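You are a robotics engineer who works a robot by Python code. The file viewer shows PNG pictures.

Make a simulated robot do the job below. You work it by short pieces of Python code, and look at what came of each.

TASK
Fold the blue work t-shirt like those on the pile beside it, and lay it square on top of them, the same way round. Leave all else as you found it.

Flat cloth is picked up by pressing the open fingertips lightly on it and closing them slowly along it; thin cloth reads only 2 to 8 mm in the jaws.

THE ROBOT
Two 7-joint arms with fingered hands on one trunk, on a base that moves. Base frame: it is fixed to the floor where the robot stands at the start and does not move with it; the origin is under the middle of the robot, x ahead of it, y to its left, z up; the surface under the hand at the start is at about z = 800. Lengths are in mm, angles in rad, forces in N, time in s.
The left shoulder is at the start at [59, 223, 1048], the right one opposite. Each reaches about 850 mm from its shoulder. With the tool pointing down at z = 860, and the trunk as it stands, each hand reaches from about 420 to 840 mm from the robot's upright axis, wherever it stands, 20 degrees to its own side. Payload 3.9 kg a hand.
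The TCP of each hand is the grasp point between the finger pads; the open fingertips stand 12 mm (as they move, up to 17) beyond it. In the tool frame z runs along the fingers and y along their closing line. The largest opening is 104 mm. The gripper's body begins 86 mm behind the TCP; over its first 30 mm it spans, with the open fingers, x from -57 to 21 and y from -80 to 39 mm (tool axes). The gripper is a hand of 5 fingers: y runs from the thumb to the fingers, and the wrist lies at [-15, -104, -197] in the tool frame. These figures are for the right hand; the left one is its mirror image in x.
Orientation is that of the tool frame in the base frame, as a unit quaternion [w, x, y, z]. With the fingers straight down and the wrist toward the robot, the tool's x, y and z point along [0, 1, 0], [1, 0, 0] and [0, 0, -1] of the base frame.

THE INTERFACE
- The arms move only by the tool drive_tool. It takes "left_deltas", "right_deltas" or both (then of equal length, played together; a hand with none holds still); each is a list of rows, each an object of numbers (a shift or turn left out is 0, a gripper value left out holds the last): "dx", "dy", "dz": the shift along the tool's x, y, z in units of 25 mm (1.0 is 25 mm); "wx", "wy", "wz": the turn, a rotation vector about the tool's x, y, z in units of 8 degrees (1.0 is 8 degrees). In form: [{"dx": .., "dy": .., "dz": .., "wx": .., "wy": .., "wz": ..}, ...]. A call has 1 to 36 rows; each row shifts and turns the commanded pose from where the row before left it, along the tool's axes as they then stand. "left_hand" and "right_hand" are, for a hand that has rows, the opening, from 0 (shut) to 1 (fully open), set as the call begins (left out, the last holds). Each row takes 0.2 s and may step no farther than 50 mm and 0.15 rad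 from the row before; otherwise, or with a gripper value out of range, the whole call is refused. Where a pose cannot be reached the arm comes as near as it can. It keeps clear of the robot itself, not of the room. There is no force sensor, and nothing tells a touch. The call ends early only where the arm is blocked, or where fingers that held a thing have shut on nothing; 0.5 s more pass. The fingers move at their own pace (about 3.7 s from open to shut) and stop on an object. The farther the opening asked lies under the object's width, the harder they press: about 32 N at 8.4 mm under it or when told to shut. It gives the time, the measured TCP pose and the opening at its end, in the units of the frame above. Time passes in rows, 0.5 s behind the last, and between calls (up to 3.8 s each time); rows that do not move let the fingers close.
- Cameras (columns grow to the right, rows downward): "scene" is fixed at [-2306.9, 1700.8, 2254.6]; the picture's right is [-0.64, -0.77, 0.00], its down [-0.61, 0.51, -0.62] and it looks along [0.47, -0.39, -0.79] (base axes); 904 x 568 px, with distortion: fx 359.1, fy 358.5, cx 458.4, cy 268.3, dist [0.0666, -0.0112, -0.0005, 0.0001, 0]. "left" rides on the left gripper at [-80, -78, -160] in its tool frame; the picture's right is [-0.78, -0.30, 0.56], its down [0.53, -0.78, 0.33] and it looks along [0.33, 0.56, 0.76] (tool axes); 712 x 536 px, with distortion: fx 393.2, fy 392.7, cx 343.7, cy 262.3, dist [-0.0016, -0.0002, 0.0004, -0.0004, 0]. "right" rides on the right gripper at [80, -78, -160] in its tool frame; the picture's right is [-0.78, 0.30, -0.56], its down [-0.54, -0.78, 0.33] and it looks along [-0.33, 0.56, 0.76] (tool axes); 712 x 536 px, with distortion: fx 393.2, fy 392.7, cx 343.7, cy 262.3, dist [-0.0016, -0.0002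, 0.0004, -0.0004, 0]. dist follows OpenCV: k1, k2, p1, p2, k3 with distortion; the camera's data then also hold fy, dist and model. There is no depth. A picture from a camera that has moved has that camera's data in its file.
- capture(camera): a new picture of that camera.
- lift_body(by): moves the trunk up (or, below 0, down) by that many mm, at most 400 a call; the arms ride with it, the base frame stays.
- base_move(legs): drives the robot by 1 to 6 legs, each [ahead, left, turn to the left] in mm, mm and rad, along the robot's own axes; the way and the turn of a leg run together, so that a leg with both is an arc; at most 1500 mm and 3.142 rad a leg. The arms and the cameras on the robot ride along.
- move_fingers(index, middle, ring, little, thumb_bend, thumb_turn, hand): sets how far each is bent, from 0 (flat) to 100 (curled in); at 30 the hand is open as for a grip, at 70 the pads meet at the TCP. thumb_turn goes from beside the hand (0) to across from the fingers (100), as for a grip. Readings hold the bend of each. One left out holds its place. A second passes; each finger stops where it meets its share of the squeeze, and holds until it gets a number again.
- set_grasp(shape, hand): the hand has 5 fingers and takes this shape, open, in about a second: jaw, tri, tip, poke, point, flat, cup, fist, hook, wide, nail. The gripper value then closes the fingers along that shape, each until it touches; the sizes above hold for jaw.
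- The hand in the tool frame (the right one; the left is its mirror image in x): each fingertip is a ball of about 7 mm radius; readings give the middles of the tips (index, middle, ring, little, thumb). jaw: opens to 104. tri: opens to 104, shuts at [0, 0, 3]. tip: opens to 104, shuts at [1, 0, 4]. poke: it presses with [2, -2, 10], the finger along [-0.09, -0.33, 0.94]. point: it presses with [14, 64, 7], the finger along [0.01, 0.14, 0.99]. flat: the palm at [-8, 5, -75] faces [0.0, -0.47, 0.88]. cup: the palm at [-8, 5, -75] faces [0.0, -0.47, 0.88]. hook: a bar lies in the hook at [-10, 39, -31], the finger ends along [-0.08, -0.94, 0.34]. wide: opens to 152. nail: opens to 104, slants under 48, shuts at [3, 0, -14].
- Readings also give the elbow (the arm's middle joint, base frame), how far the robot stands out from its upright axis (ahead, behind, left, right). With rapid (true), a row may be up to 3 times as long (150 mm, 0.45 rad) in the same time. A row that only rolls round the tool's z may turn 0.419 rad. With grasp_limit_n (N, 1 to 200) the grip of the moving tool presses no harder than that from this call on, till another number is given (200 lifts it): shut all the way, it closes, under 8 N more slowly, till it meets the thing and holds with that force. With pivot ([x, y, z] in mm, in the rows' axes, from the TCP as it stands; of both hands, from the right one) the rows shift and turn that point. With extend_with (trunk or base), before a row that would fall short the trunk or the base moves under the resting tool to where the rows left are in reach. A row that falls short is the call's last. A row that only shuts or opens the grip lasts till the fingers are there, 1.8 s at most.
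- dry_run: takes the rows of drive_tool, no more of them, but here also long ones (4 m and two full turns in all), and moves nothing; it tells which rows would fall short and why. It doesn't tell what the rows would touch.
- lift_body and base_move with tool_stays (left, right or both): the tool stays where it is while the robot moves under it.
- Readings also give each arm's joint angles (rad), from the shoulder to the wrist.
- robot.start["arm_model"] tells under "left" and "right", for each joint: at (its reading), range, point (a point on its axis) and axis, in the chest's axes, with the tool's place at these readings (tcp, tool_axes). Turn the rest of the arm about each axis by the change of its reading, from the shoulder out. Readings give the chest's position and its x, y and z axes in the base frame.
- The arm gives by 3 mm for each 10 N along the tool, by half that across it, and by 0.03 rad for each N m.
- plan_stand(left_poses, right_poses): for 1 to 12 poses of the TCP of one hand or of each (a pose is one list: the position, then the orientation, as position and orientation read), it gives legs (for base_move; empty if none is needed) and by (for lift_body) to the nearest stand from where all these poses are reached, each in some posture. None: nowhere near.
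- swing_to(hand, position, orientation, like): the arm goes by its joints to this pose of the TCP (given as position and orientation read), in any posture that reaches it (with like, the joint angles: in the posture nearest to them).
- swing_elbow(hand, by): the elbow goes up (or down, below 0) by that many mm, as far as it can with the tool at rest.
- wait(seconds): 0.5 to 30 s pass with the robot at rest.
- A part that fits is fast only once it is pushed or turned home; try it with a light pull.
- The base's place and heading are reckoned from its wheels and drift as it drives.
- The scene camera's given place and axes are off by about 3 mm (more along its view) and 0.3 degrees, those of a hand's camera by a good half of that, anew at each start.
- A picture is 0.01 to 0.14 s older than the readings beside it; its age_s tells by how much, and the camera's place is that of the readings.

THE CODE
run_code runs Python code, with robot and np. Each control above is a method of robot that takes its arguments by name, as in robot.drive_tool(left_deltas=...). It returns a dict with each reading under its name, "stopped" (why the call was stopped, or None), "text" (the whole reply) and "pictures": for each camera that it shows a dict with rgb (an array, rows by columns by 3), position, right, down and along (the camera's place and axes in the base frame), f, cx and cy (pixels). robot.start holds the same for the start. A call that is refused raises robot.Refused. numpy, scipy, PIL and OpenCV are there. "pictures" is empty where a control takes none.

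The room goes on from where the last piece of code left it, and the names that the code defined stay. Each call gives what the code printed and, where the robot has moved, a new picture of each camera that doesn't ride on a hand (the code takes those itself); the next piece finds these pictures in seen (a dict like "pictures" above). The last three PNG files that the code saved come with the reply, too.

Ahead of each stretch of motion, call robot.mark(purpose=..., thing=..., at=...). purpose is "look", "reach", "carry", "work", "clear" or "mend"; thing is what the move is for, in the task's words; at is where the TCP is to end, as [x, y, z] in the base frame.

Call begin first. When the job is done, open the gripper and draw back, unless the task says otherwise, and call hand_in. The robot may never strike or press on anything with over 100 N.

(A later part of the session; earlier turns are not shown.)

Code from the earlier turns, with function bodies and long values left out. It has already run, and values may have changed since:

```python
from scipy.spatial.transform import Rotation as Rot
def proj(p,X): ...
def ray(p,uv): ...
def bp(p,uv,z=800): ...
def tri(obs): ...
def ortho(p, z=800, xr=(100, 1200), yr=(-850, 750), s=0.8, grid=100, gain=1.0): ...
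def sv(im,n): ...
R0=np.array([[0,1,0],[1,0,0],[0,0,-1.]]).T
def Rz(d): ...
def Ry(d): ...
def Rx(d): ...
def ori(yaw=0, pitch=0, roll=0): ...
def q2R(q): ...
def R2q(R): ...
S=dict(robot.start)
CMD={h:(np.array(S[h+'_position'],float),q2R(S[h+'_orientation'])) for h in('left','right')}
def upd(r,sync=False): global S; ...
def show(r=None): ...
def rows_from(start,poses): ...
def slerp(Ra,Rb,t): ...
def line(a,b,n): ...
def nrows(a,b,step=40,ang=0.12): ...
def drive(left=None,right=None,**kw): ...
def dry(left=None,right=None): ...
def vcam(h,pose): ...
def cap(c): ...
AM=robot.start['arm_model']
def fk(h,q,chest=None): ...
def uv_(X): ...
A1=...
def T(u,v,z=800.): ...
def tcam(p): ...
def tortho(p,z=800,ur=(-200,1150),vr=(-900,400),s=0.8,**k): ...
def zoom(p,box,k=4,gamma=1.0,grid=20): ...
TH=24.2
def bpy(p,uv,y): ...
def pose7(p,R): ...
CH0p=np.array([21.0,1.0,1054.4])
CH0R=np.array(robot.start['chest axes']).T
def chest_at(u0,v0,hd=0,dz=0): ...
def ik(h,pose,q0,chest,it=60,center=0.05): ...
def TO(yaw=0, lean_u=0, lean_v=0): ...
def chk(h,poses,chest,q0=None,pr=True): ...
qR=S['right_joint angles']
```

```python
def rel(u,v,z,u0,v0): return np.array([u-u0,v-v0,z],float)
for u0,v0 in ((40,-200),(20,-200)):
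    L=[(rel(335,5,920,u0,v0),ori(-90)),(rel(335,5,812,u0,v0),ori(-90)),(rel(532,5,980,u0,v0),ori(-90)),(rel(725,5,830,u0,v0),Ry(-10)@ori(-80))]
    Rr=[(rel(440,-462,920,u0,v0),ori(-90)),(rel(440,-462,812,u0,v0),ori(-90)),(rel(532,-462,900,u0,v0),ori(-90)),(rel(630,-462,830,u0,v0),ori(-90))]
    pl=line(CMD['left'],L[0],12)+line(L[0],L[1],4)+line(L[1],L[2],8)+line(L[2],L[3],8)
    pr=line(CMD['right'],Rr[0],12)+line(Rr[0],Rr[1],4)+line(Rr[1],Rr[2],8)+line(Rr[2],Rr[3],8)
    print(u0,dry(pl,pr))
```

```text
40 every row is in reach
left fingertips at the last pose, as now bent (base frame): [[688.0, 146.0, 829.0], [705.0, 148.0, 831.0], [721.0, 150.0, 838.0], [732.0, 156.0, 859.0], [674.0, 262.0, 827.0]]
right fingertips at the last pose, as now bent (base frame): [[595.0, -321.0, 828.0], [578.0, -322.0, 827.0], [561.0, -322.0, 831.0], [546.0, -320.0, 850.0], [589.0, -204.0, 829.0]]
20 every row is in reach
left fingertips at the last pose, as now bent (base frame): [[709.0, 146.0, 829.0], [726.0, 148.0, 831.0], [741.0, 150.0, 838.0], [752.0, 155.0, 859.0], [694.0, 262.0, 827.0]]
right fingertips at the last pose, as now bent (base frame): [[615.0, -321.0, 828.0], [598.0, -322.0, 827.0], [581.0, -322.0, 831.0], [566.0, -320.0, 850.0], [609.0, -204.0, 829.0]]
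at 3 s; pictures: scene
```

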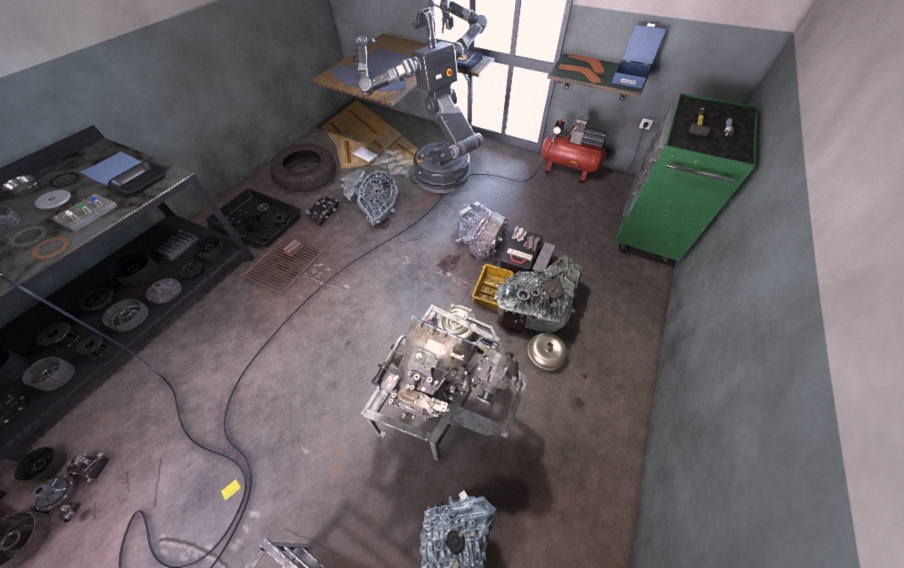

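```python
def leg_to(u0,v0,hd):
    x,y,h=S['robot x, y, heading']; d=T(u0,v0,0)[:2]-[x,y]; dh=np.radians(TH+hd)-h
    m=h+dh/2; k=1 if abs(dh)<1e-6 else (dh/2)/np.sin(dh/2)
    return [float(k*(d[0]*np.cos(m)+d[1]*np.sin(m))),float(k*(-d[0]*np.sin(m)+d[1]*np.cos(m))),float(dh)]
u0,v0=45,-200
Lp=(rel(345,5,930,u0,v0),ori(-90));Rp=(rel(440,-462,930,u0,v0),ori(-90))
robot.mark(purpose='reach',thing='near sleeve and hem corner of the blue t-shirt',at=T(345,5,930).tolist())
r=drive(line(CMD['left'],Lp,12),line(CMD['right'],Rp,12),left_hand=0.5,right_hand=0.5);show()
print(r['left_fingertips'],r['right_fingertips'],r['left_bend'])
B1={c:cap(c) for c in('left','right')}
lg=leg_to(u0,v0,0);print(lg)
if r['stopped'] is None:
    r=robot.base_move(legs=[lg]);upd(r,True);show();print(r['text'])
    B2={c:cap(c) for c in('left','right')}
    sv(np.hstack([B1['left']['rgb'],B1['right']['rgb']]),'b1.png');sv(np.hstack([B2['left']['rgb'],B2['right']['rgb']]),'b2.png')
```

```text
stopped: None t 6.8
left [299.7, 203.8, 931.6] err [-0.3 -1.2  1.6] rot err [0.  0.1 0.1] gap 51.5 q [0.888, 0.983, -0.166, 2.351, 1.97, -1.724, -0.346] elb [195.0, 494.0, 922.0]
right [394.7, -262.8, 931.2] err [-0.3 -0.8  1.2] rot err [ 0.  -0.1 -0. ] gap 51.7 q [2.475, 0.71, -2.142, 2.15, -1.356, 1.866, -0.358] elb [258.0, -424.0, 1214.0]
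base [-0.1, -0.5, 0.002] chest [20.5, 0.4, 1054.4] [-173.0, 219.0] [430.0, 420.0, 580.0, 500.0]
[[-6.4, 33.3, 4.5], [10.4, 32.8, 3.4], [27.3, 33.8, 0.1], [42.0, 34.2, -11.8], [0.0, -34.0, 2.8]] [[6.4, 33.5, 4.3], [-10.9, 32.9, 3.6], [-27.0, 33.2, 0.0], [-42.2, 35.9, -12.9], [0.8, -33.7, 3.1]] [50.0, 50.0, 50.0, 50.0, 50.0, 100.0]
[86.57690124408927, -187.11660508913866, 0.4203696789826277]
stopped: None t 8.8
left [316.8, 142.3, 931.5] err [0. 0. 0.] rot err [0. 0. 0.] gap 51.5 q [0.888, 0.983, -0.166, 2.351, 1.97, -1.724, -0.346] elb [104.0, 367.0, 922.0]
right [590.2, -247.7, 930.8] err [0. 0. 0.] rot err [0. 0. 0.] gap 51.7 q [2.475, 0.712, -2.143, 2.149, -1.356, 1.866, -0.358] elb [529.0, -450.0, 1214.0]
base [120.6, -163.9, 0.412] chest [142.0, -155.7, 1054.4] [-173.0, 219.0] [430.0, 420.0, 570.0, 500.0]
time_s: 8.8
left_position: [316.8, 142.3, 931.5]
left_orientation: [-0.001, 0.979, 0.204, -0.001]
left_finger_gap: 51.5
left_shape: jaw
left_bend: [50.0, 50.0, 50.0, 50.0, 50.0, 100.0]
left_fingertips: [[-6.4, 33.3, 4.5], [10.4, 32.8, 3.4], [27.3, 33.8, 0.1], [42.0, 34.2, -11.8], [0.0, -34.0, 2.8]]
left_joint angles: [0.888, 0.983, -0.166, 2.351, 1.97, -1.724, -0.346]
left_elbow: [104.0, 367.0, 922.0]
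right_position: [590.2, -247.7, 930.8]
right_orientation: [0.0, 0.979, 0.204, 0.001]
right_finger_gap: 51.7
right_shape: jaw
right_bend: [50.0, 50.0, 50.0, 49.0, 50.0, 100.0]
right_fingertips: [[6.4, 33.5, 4.3], [-10.9, 32.9, 3.6], [-27.0, 33.2, 0.0], [-42.2, 35.9, -12.9], [0.8, -33.7, 3.1]]
right_joint angles: [2.475, 0.712, -2.143, 2.149, -1.356, 1.866, -0.358]
right_elbow: [529.0, -450.0, 1214.0]
trunk travel left (down, up): [-173.0, 219.0]
robot x, y, heading: [120.6, -163.9, 0.412]
stands out: [430.0, 420.0, 570.0, 500.0]
chest position: [142.0, -155.7, 1054.4]
chest axes: [[0.9033, 0.3934, -0.1713], [-0.3993, 0.9168, 0.0001], [0.1571, 0.0683, 0.9852]]
at 9 s; pictures: scene, b1.png, b2.png
```

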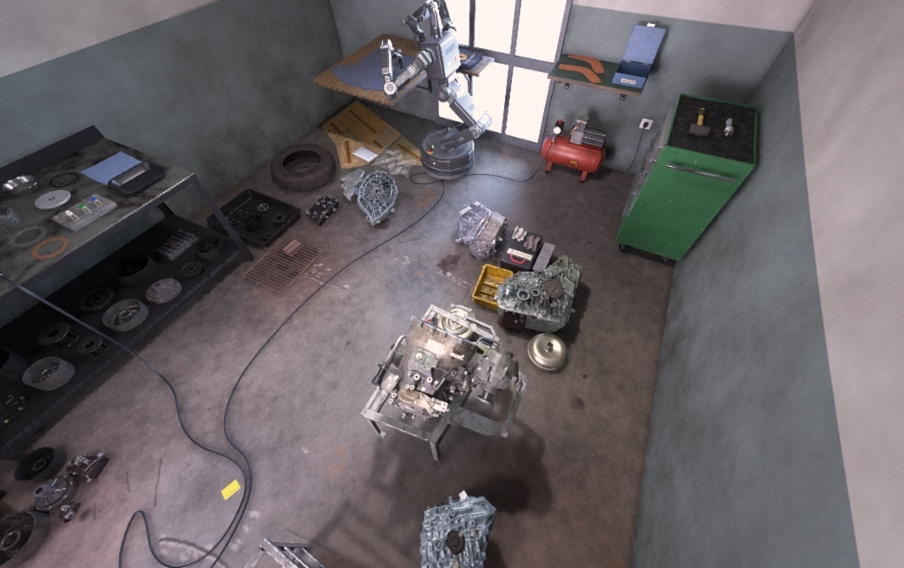

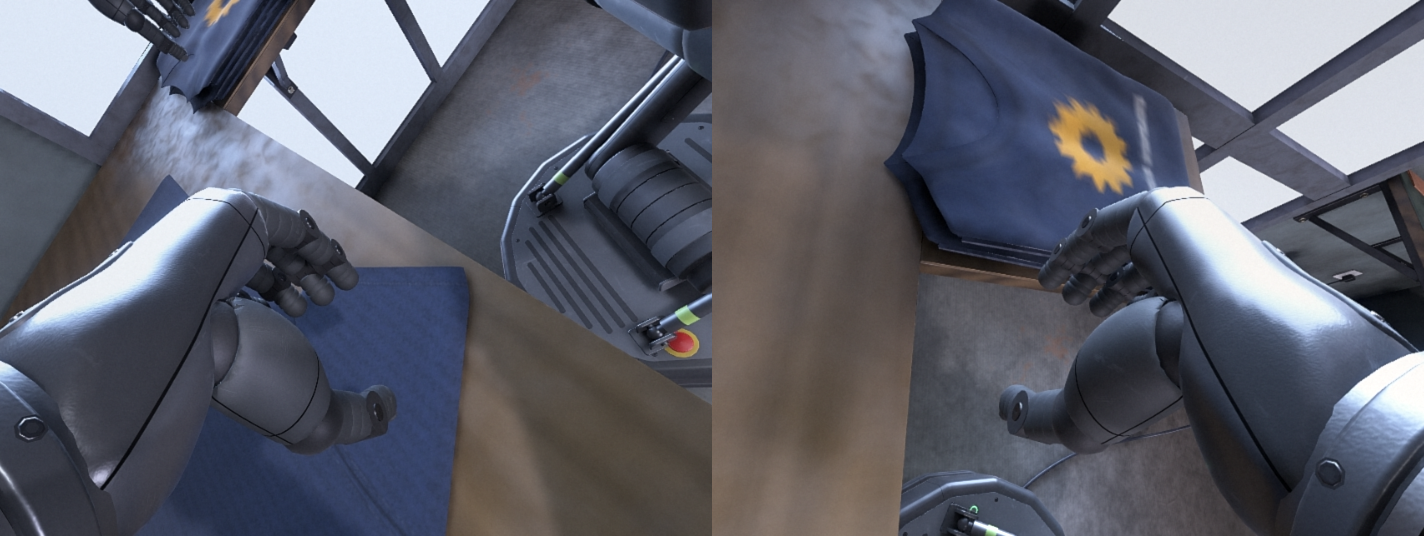

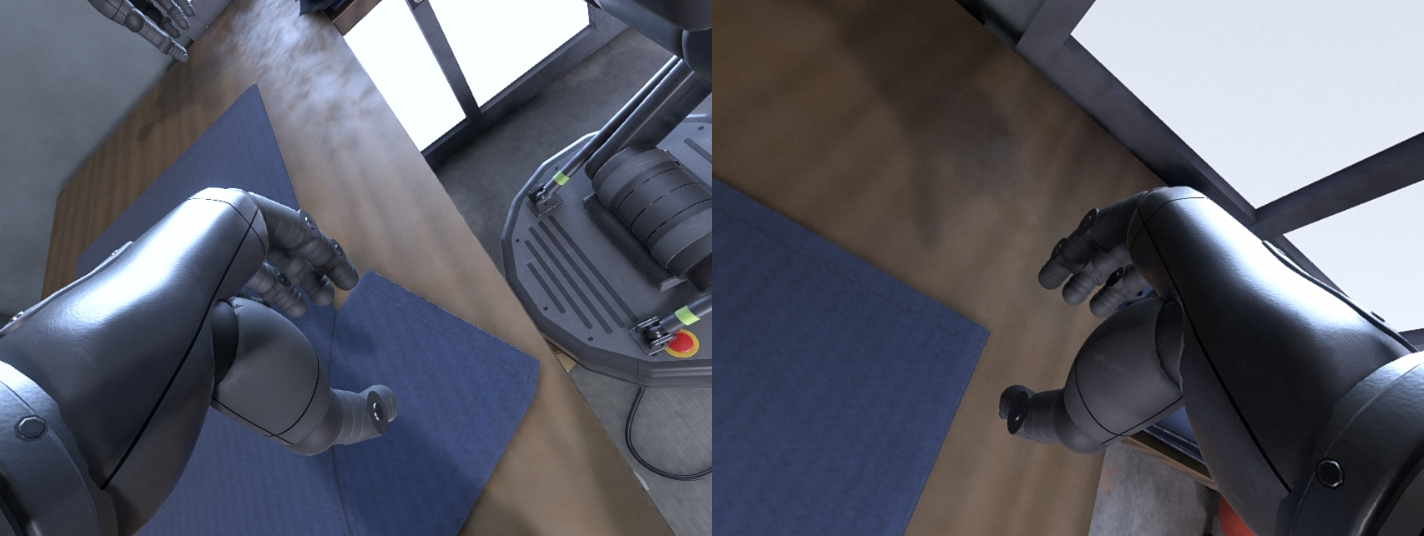

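```python
sv(zoom(B1['right'],(150,0,500,300),4,0.6),'z1.png')
sv(zoom(B1['left'],(140,0,330,130),7,0.6,10),'z2.png')
a=tortho(B2['left'],801,(250,700),(-600,200),1.6,grid=50,gain=1.3);b=tortho(B2['right'],801,(250,700),(-600,200),1.6,grid=50,gain=1.3)
sv(np.vstack([a,b]),'m.png')
for n,obs in [('hem near',[(B2['left'],(256,84)),(B2['right'],(278,332.5))]),('hem near old',[(B1['left'],(168.5,175)),(A1,(21,242))]),('slv',[(B1['left'],(464,267)),(B2['left'],(540,362))]),('corner',[(B1['right'],(209,272)),(A1,(138.5,349))])]:
    X,e=tri(obs);print(n,np.round(uv_(X),1),e)
```

```text
hem near [ 420.4 -506.6  798.5] [array([-0.1,  0.4]), array([ 0.6, -0.1])]
hem near old [ 422.8 -502.3  800.6] [array([-0.8,  0.6]), array([1.6, 1.3])]
slv [287.9  24.2 801.3] [array([-1.1,  0.5]), array([1.5, 0.1])]
corner [ 280.3 -479.5  789.6] [array([-2.4, -3.6]), array([0.1, 3.5])]
at 9 s; pictures: z1.png, z2.png, m.png
```

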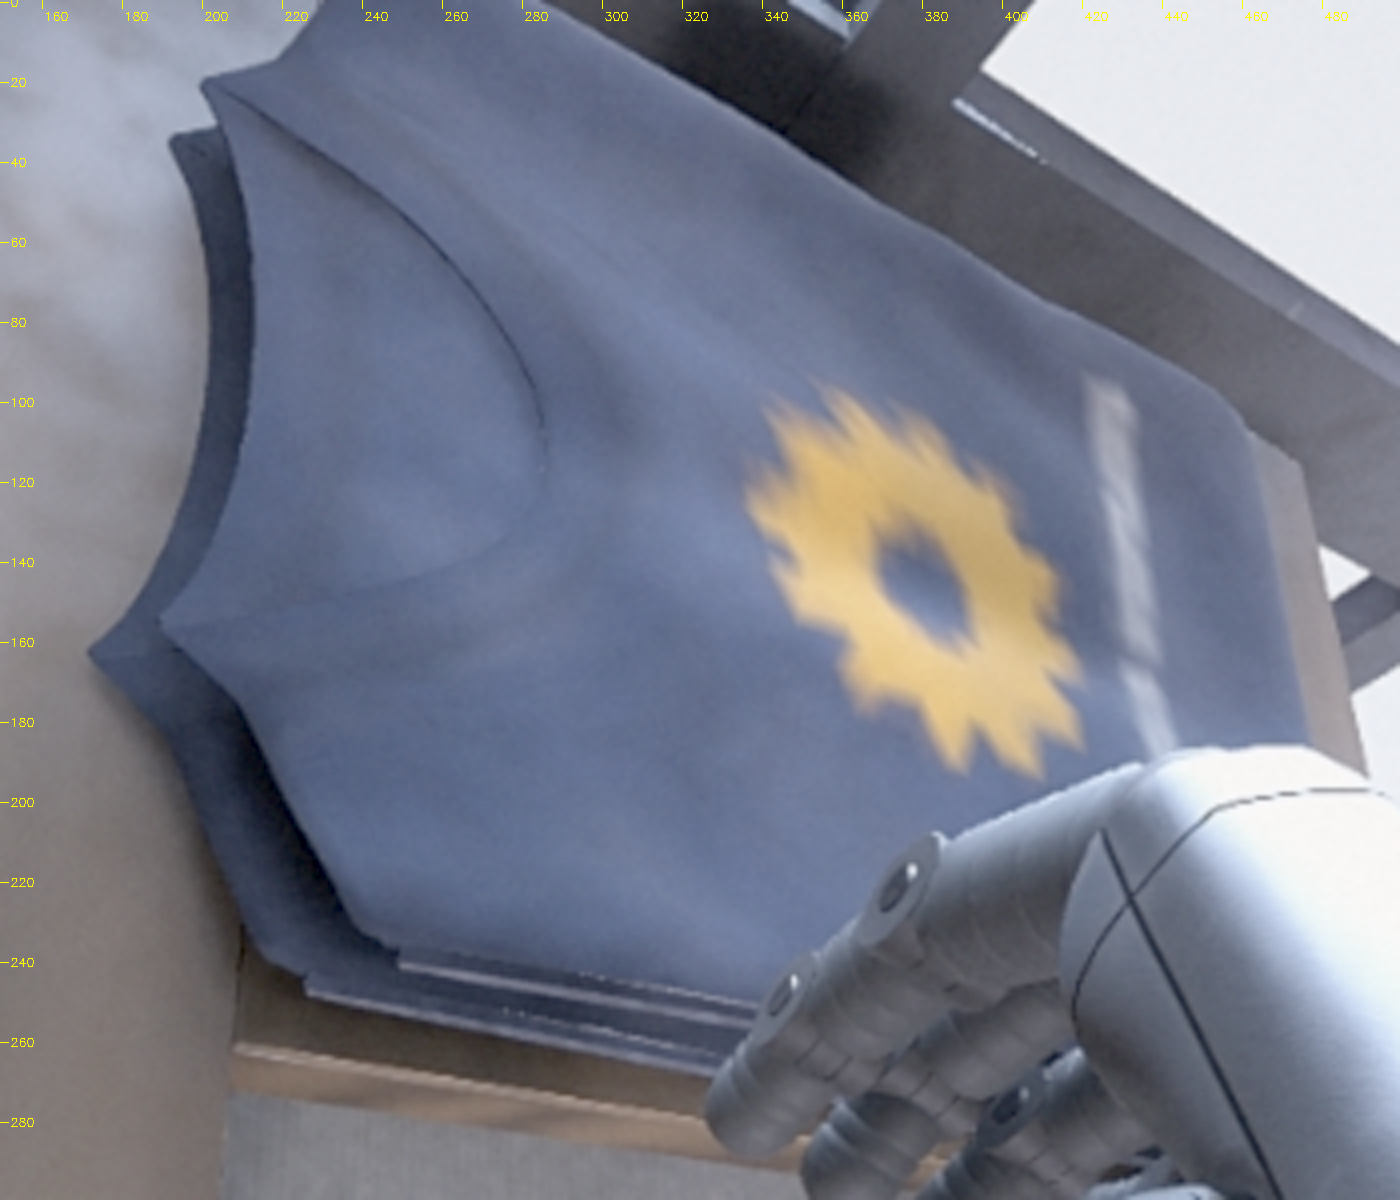

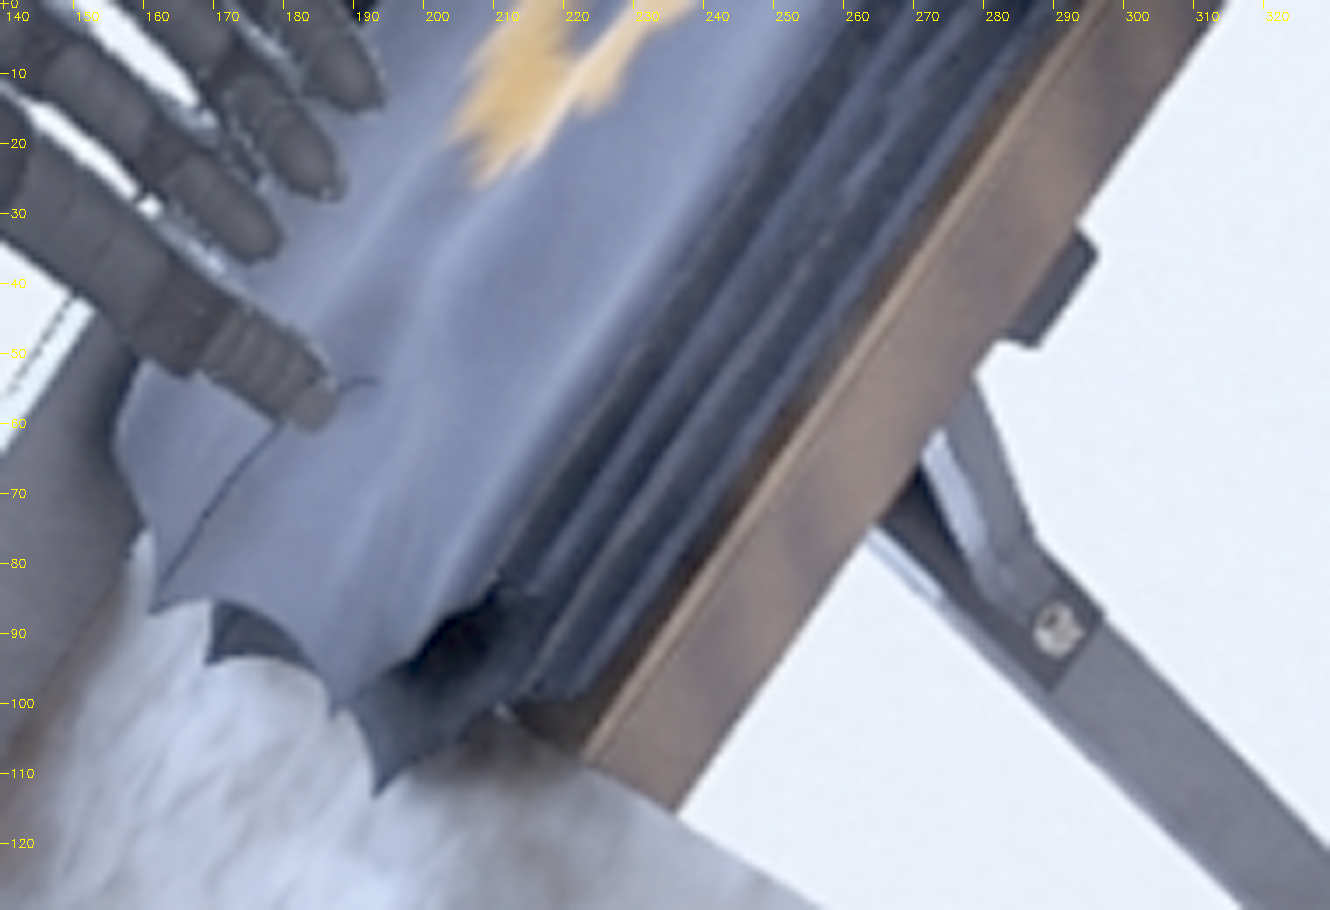

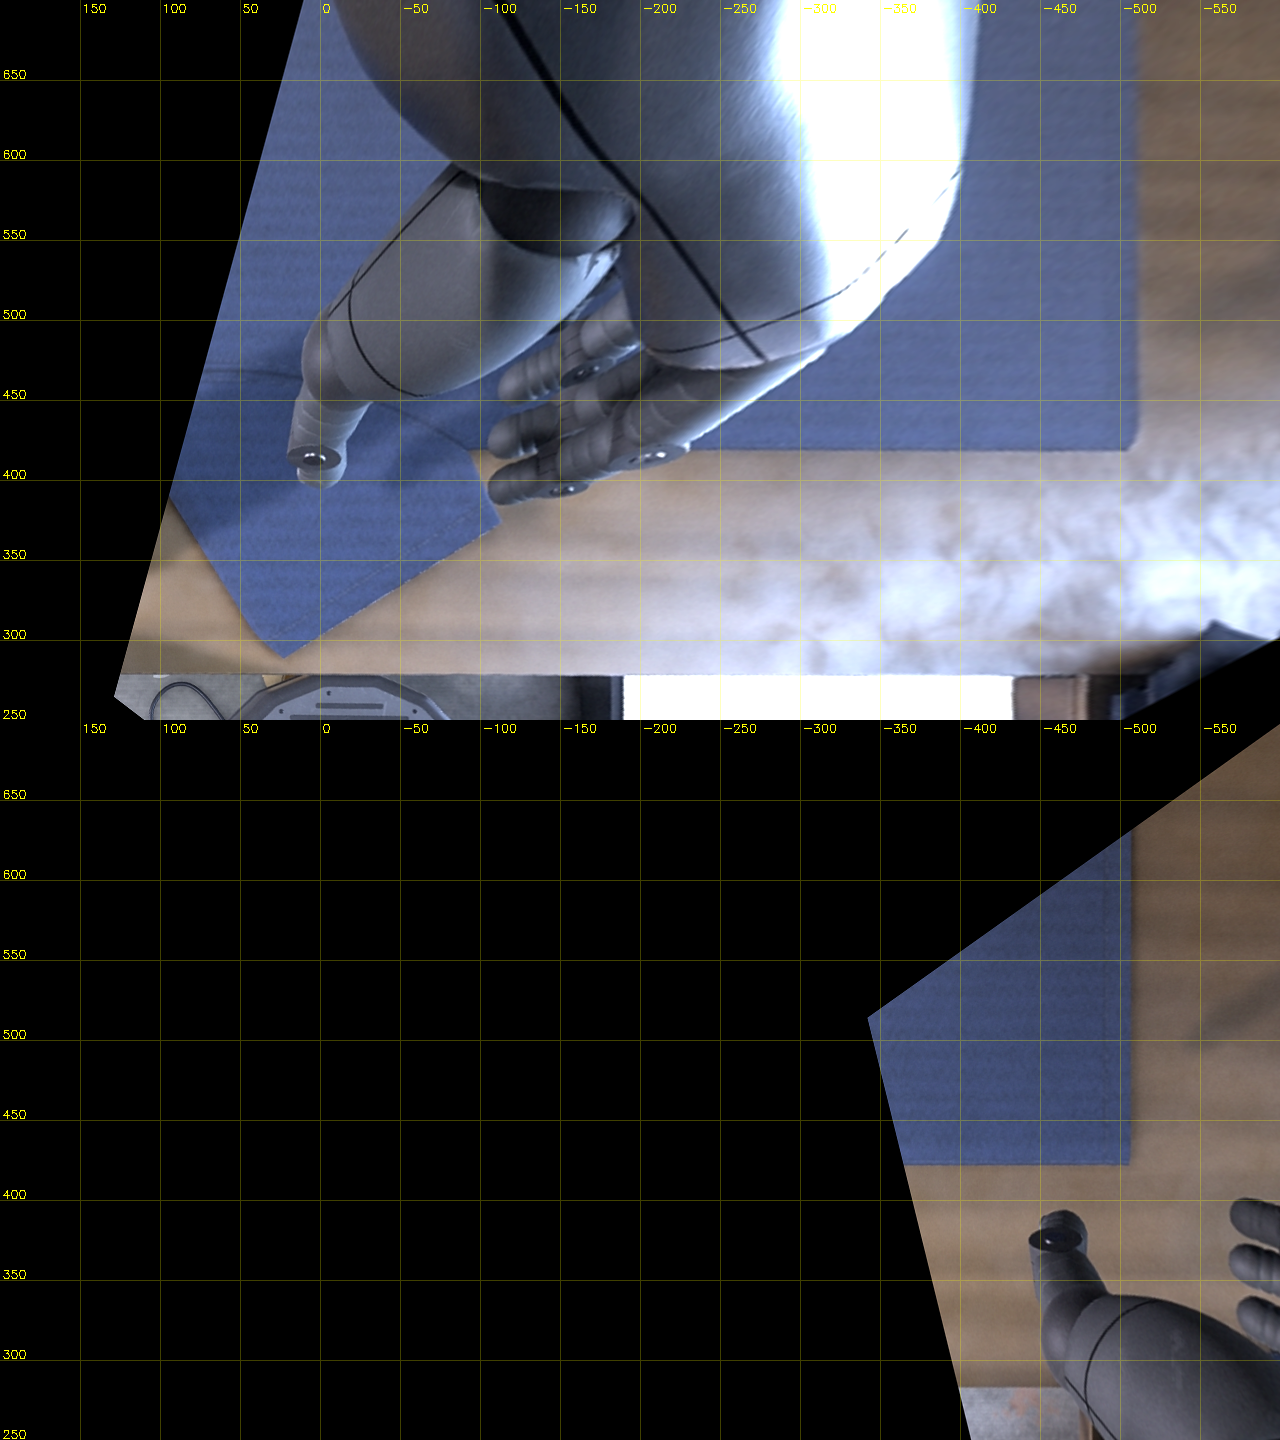

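```python
BR,BL=B1['right'],B1['left']
for n,obs in [('top collar near',[(BR,(189,155)),(A1,(168.5,268)),(BL,(186.5,102))]),
 ('top collar far',[(BR,(199.5,20)),(A1,(249,176)),(BL,(161,87))]),
 ('low collar near',[(BR,(171,162)),(A1,(161.5,266.5)),(BL,(193,113))]),
 ('gear',[(BR,(379,146)),(A1,(352,316))]),
 ('gear tooth',[(BR,(389.5,192.5)),(A1,(333,360))]),
 ('shoulder near',[(BR,(239,232)),(A1,(161,335))]),
 ('hem corner near',[(BR,(249,241)),(BL,(215,85))]),
 ('low hem corner near',[(BR,(226,247)),(BL,(220,99))]),
 ('table corner',[(BR,(208.5,261.5)),(A1,(138.5,349)),(BL,(222.5,108.5))])]:
    X,e=tri(obs);print(n,np.round(uv_(X),1),[x.tolist() for x in e])
ims=[tortho(p,z,(-120,380),(-850,-430),1.3,grid=50,gain=1.5) for p,z in((BR,835),(A1,835))]
ims2=[tortho(p,z,(-120,380),(-850,-430),1.3,grid=50,gain=1.5) for p,z in((BR,848),(A1,848))]
sv(np.vstack([np.hstack(ims),np.hstack(ims2)]),'m.png')
```

```text
top collar near [ 307.7 -557.1  820.1] [[1.1, 1.8], [2.2, 0.7], [-1.3, 1.3]]
top collar far [ 311.7 -704.8  818.7] [[1.0, 2.4], [1.6, 0.5], [-1.3, 1.0]]
low collar near [ 316.6 -559.9  800.2] [[1.6, 1.9], [2.1, 0.7], [-1.4, 1.4]]
gear [ 118.2 -635.1  828.9] [[0.8, 1.2], [-0.2, -1.2]]
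gear tooth [ 113.8 -576.1  832.6] [[0.6, 0.9], [-0.1, -1.0]]
shoulder near [ 271.4 -496.6  833.2] [[-1.3, -1.9], [0.2, 1.9]]
hem corner near [ 257.4 -495.6  821.1] [[0.6, -0.0], [-0.1, 0.3]]
low hem corner near [ 269.5 -495.3  802.7] [[0.5, -0.0], [-0.1, 0.3]]
table corner [ 280.9 -481.8  797.2] [[0.3, 1.0], [1.4, 0.2], [-0.6, 0.7]]
at 9 s; pictures: m.png
```

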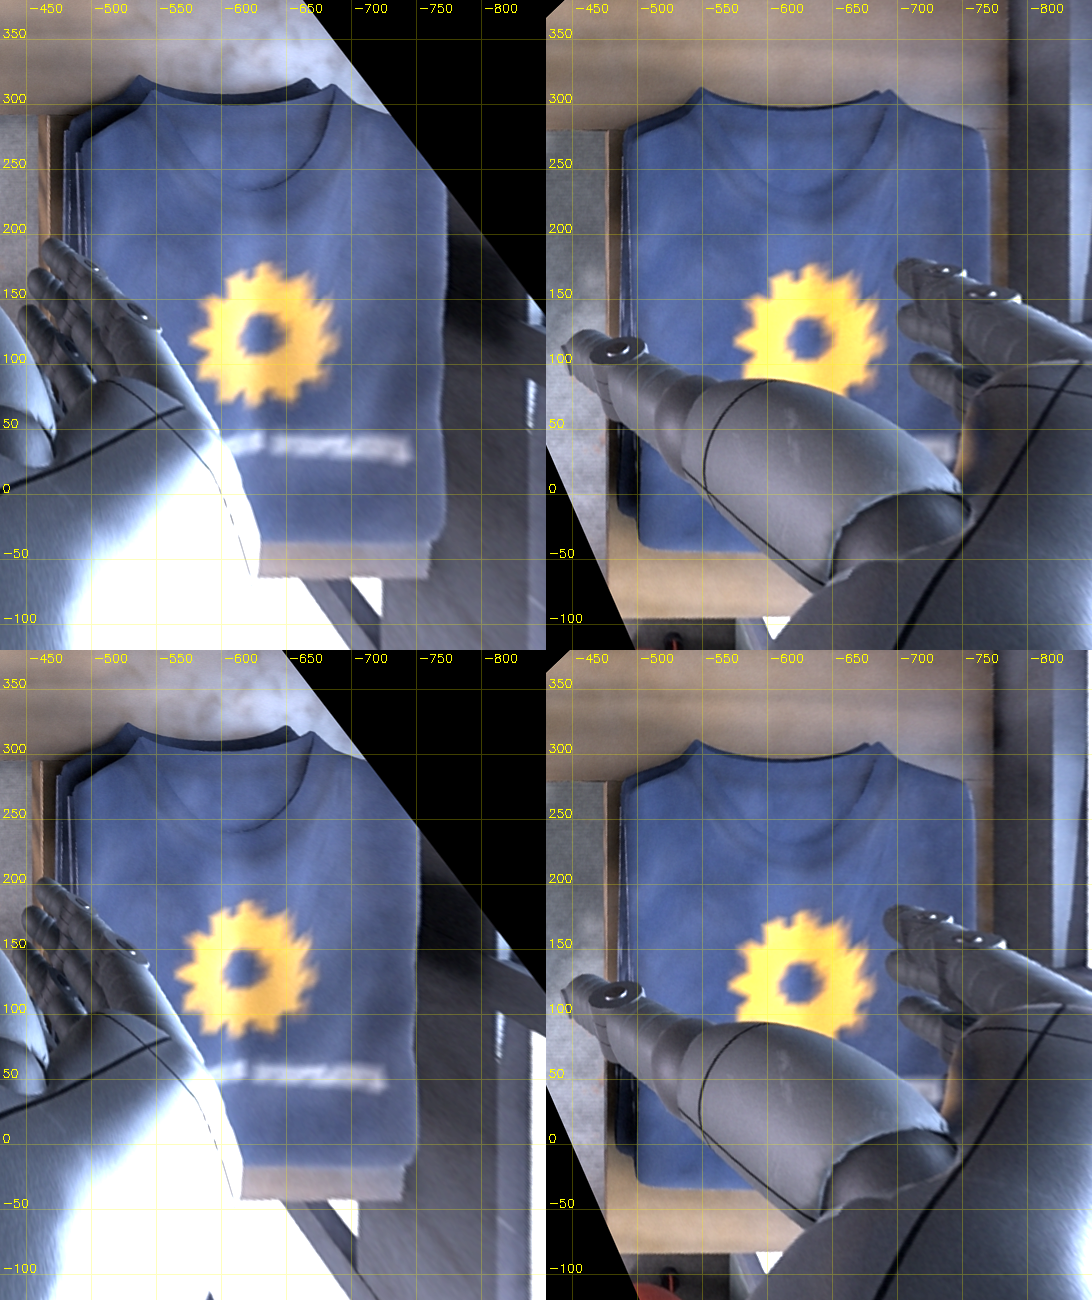

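```python
def showt():
    print('stopped:',S.get('stopped'),'t',S.get('time_s'))
    for h in('left','right'):
        R=q2R(S[h+'_orientation'])
        print(h,np.round(uv_(S[h+'_position']),1),'err',np.round(uv_(np.array(S[h+'_position'])-CMD[h][0]),1),'rot',np.round(np.degrees(Rot.from_matrix(R@CMD[h][1].T).as_rotvec()),1),'gap',S[h+'_finger_gap'],'bend',S[h+'_bend'],'q',np.round(S[h+'_joint angles'],2))
        tips=uv_(np.array(S[h+'_position'])+np.array(S[h+'_fingertips'])@R.T)
        print('    tips',np.round(tips,1).tolist())
    x,y,hd=S['robot x, y, heading'];print('base',np.round(uv_([x,y,0])[:2]),round(np.degrees(hd)-TH,1),S['trunk travel left (down, up)'])
def ease(a,b,ts): return [(a[0]+(np.asarray(b[0])-a[0])*t,slerp(a[1],b[1],t)) for t in ts]
def views(n='v.png',k=1.0):
    V={c:cap(c) for c in('left','right')}
    im=np.hstack([V['left']['rgb'],V['right']['rgb']]); im=(255*(im/255.)**0.75).astype(np.uint8)
    sv(im,n); return V
Lg=(T(335,10,812),TO(-90));Rg=(T(440,-462,812),TO(-90))
robot.mark(purpose='reach',thing='near sleeve and hem corner of the blue t-shirt',at=Lg[0].tolist())
ts=[.2,.45,.7,.87,.96,1]
r=drive(ease(CMD['left'],Lg,ts),ease(CMD['right'],Rg,ts));showt()
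V=views()
```

```text
stopped: None t 10.4
left [334.3  10.  813.2] err [-0.7 -0.   1.2] rot [-0.2 -0.   0. ] gap 51.7 bend [50.0, 50.0, 50.0, 50.0, 50.0, 100.0] q [ 0.29  1.   -0.02  2.41  1.68 -1.55 -0.65]
    tips [[327.9, -23.4, 808.8], [344.7, -22.9, 809.9], [361.6, -23.8, 813.2], [376.3, -24.2, 825.1], [334.2, 43.9, 810.3]]
right [ 439.3 -461.6  813.6] err [-0.7  0.4  1.6] rot [ 0.  -0.2 -0.3] gap 52.0 bend [50.0, 50.0, 50.0, 49.0, 50.0, 100.0] q [ 2.21  0.64 -2.26  2.16 -1.59  1.68 -0.18]
    tips [[445.5, -495.2, 809.4], [428.2, -494.5, 810.0], [412.1, -494.7, 813.5], [396.8, -497.3, 826.4], [440.3, -427.9, 810.5]]
base [  43. -199.] -0.6 [-173.0, 219.0]
at 10 s; pictures: scene, v.png
```

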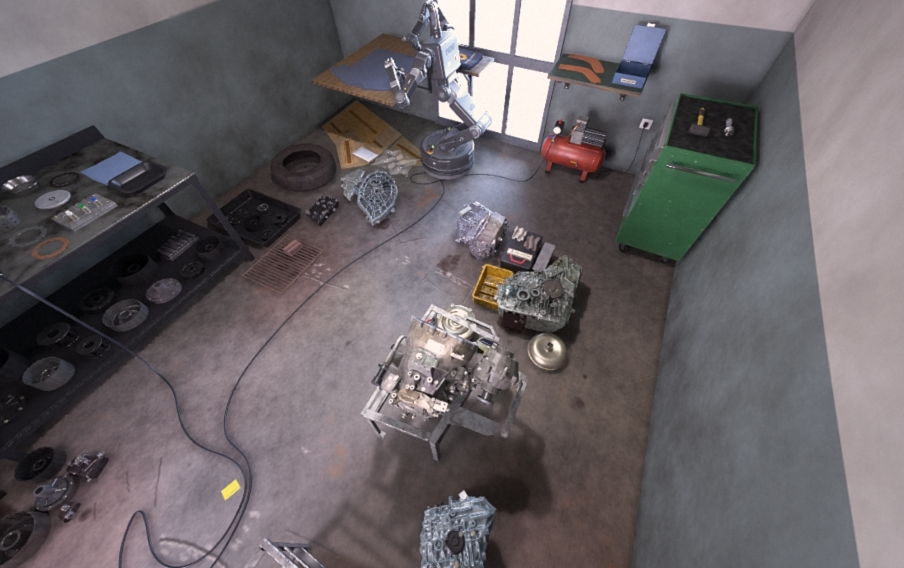

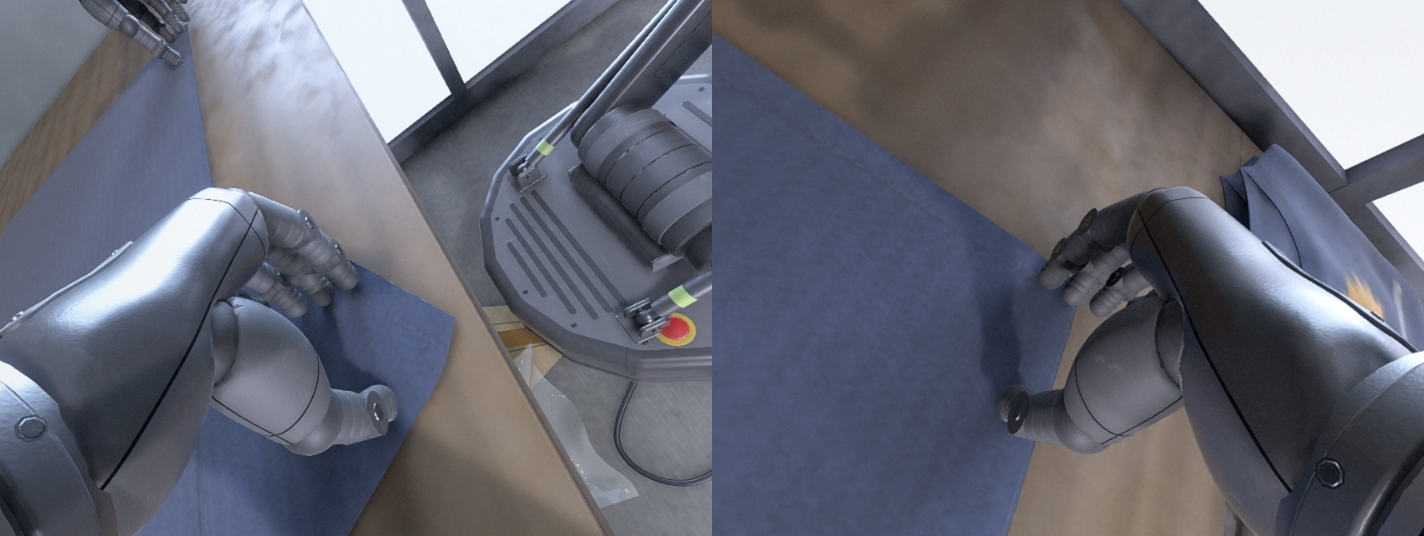

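```python
def dz(h,d=(0,0,0)): return (CMD[h][0]+T(*d),CMD[h][1])
r=drive([dz('left',(0,0,-4))],[dz('right',(0,0,-4))]);showt()
V=views()
```

```text
stopped: None t 11.1
left [334.    9.8 812.6] err [-1.  -0.2  4.6] rot [-0.3 -0.3  0. ] gap 52.0 bend [50.0, 50.0, 50.0, 50.0, 50.0, 100.0] q [ 0.28  1.   -0.02  2.41  1.68 -1.55 -0.66]
    tips [[327.6, -23.6, 808.3], [344.4, -23.1, 809.4], [361.3, -24.0, 812.8], [375.9, -24.3, 824.7], [333.9, 43.7, 809.6]]
right [ 439.4 -461.6  813.2] err [-0.6  0.4  5.2] rot [-0.1 -0.5 -0.2] gap 52.0 bend [50.0, 50.0, 50.0, 49.0, 50.0, 100.0] q [ 2.21  0.64 -2.26  2.16 -1.59  1.68 -0.18]
    tips [[445.7, -495.1, 809.1], [428.4, -494.5, 809.7], [412.3, -494.7, 813.2], [397.0, -497.3, 826.0], [440.3, -427.9, 809.9]]
base [  43. -199.] -0.6 [-173.0, 219.0]
at 11 s; pictures: scene, v.png
```

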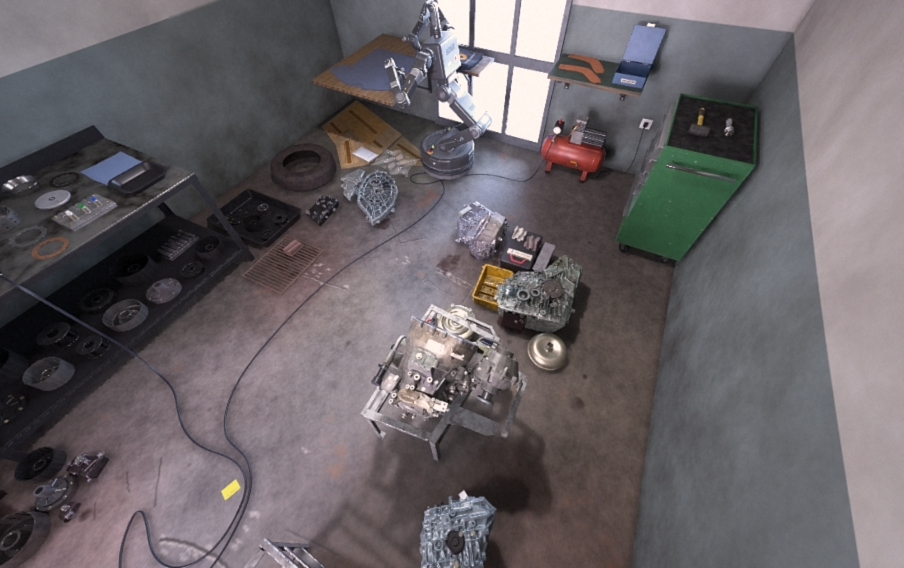

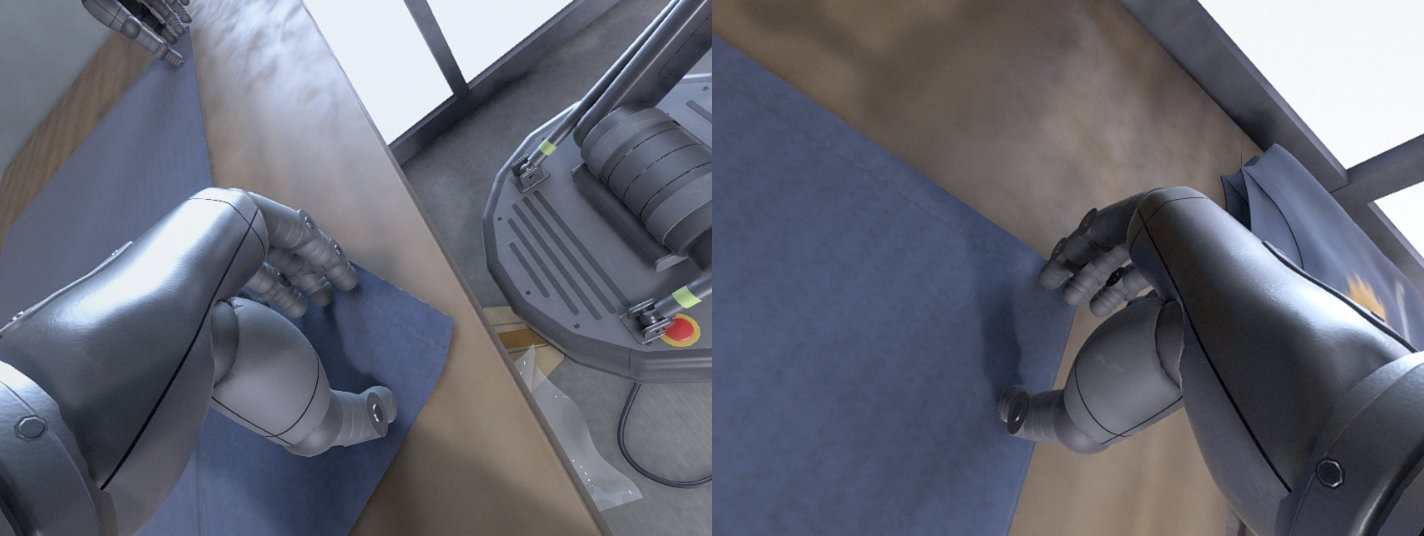

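```python
robot.mark(purpose='work',thing='pinch the near side of the blue t-shirt',at=T(335,10,809).tolist())
n=11
pl=[(T(335,10,808.7),TO(-90,0,-1.3)) for i in range(n)]
pr=[(T(440,-462+24*min(1,(i+1)/9),809),TO(-90,0,-0.9)) for i in range(n)]
r=drive(pl,pr,left_hand=0,right_hand=0);showt()
V=views()
```

```text
stopped: None t 13.9
left [333.9  10.3 812.9] err [-1.1  0.3  4.2] rot [ 0.2 -0.4  0. ] gap 9.9 bend [71.0, 71.0, 72.0, 72.0, 58.0, 100.0] q [ 0.25  1.    0.01  2.41  1.69 -1.54 -0.68]
    tips [[328.3, 9.4, 809.5], [344.4, 8.1, 808.8], [361.0, 10.5, 812.1], [376.1, 9.9, 826.0], [334.4, 40.3, 808.8]]
right [ 439.6 -437.7  813.5] err [-0.4  0.3  4.5] rot [ 0.  -0.3 -0.2] gap 0.8 bend [69.0, 71.0, 72.0, 72.0, 68.0, 100.0] q [ 2.18  0.56 -2.22  2.14 -1.55  1.7  -0.13]
    tips [[444.9, -446.4, 809.3], [428.8, -441.4, 809.5], [412.5, -437.0, 813.5], [398.0, -439.3, 826.0], [439.6, -427.8, 810.2]]
base [  43. -199.] -0.6 [-173.0, 219.0]
at 14 s; pictures: scene, v.png
```

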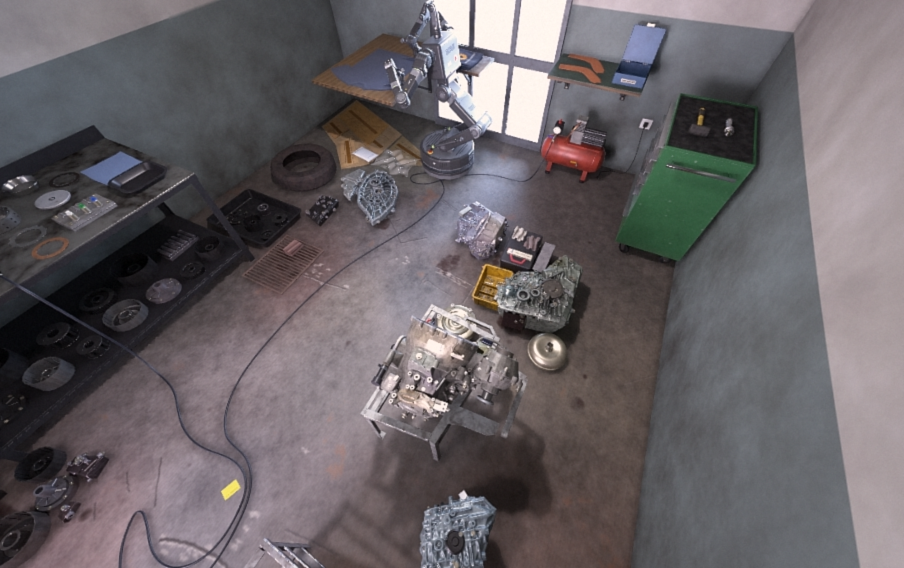

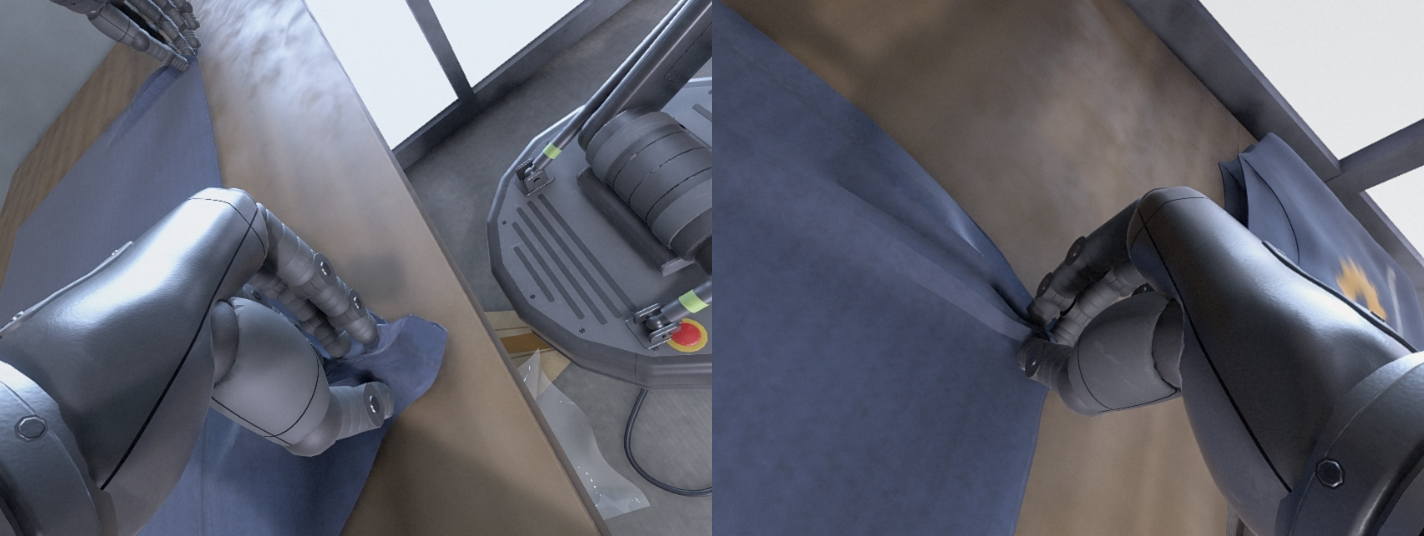

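```python
pl=[(T(335,14,811.0),TO(-90,0,-0.5)) for i in range(4)]
r=drive(pl,None);showt()
V=views()
sv(np.hstack([zoom(V['left'],(280,260,480,460),3,0.6),zoom(V['right'],(230,230,430,430),3,0.6)]),'z1.png')
```

```text
stopped: None t 15.2
left [333.6  14.  812.8] err [-1.4 -0.   1.8] rot [-0.3 -0.2  0. ] gap 0.0 bend [71.0, 72.0, 72.0, 72.0, 62.0, 100.0] q [ 0.25  1.01  0.02  2.41  1.69 -1.54 -0.68]
    tips [[327.4, 14.3, 809.6], [343.0, 15.5, 809.3], [360.7, 14.2, 811.8], [375.8, 13.4, 825.7], [333.1, 29.6, 811.0]]
right [ 439.1 -437.2  813.7] err [-0.9  0.8  4.7] rot [-0.1 -0.2 -0.2] gap 0.0 bend [69.0, 70.0, 72.0, 72.0, 69.0, 100.0] q [ 2.18  0.56 -2.22  2.14 -1.54  1.7  -0.13]
    tips [[444.8, -447.1, 810.9], [429.2, -441.2, 808.4], [412.0, -436.5, 813.7], [397.4, -438.8, 826.3], [440.5, -428.0, 810.1]]
base [  43. -199.] -0.6 [-173.0, 219.0]
at 15 s; pictures: scene, v.png, z1.png
```

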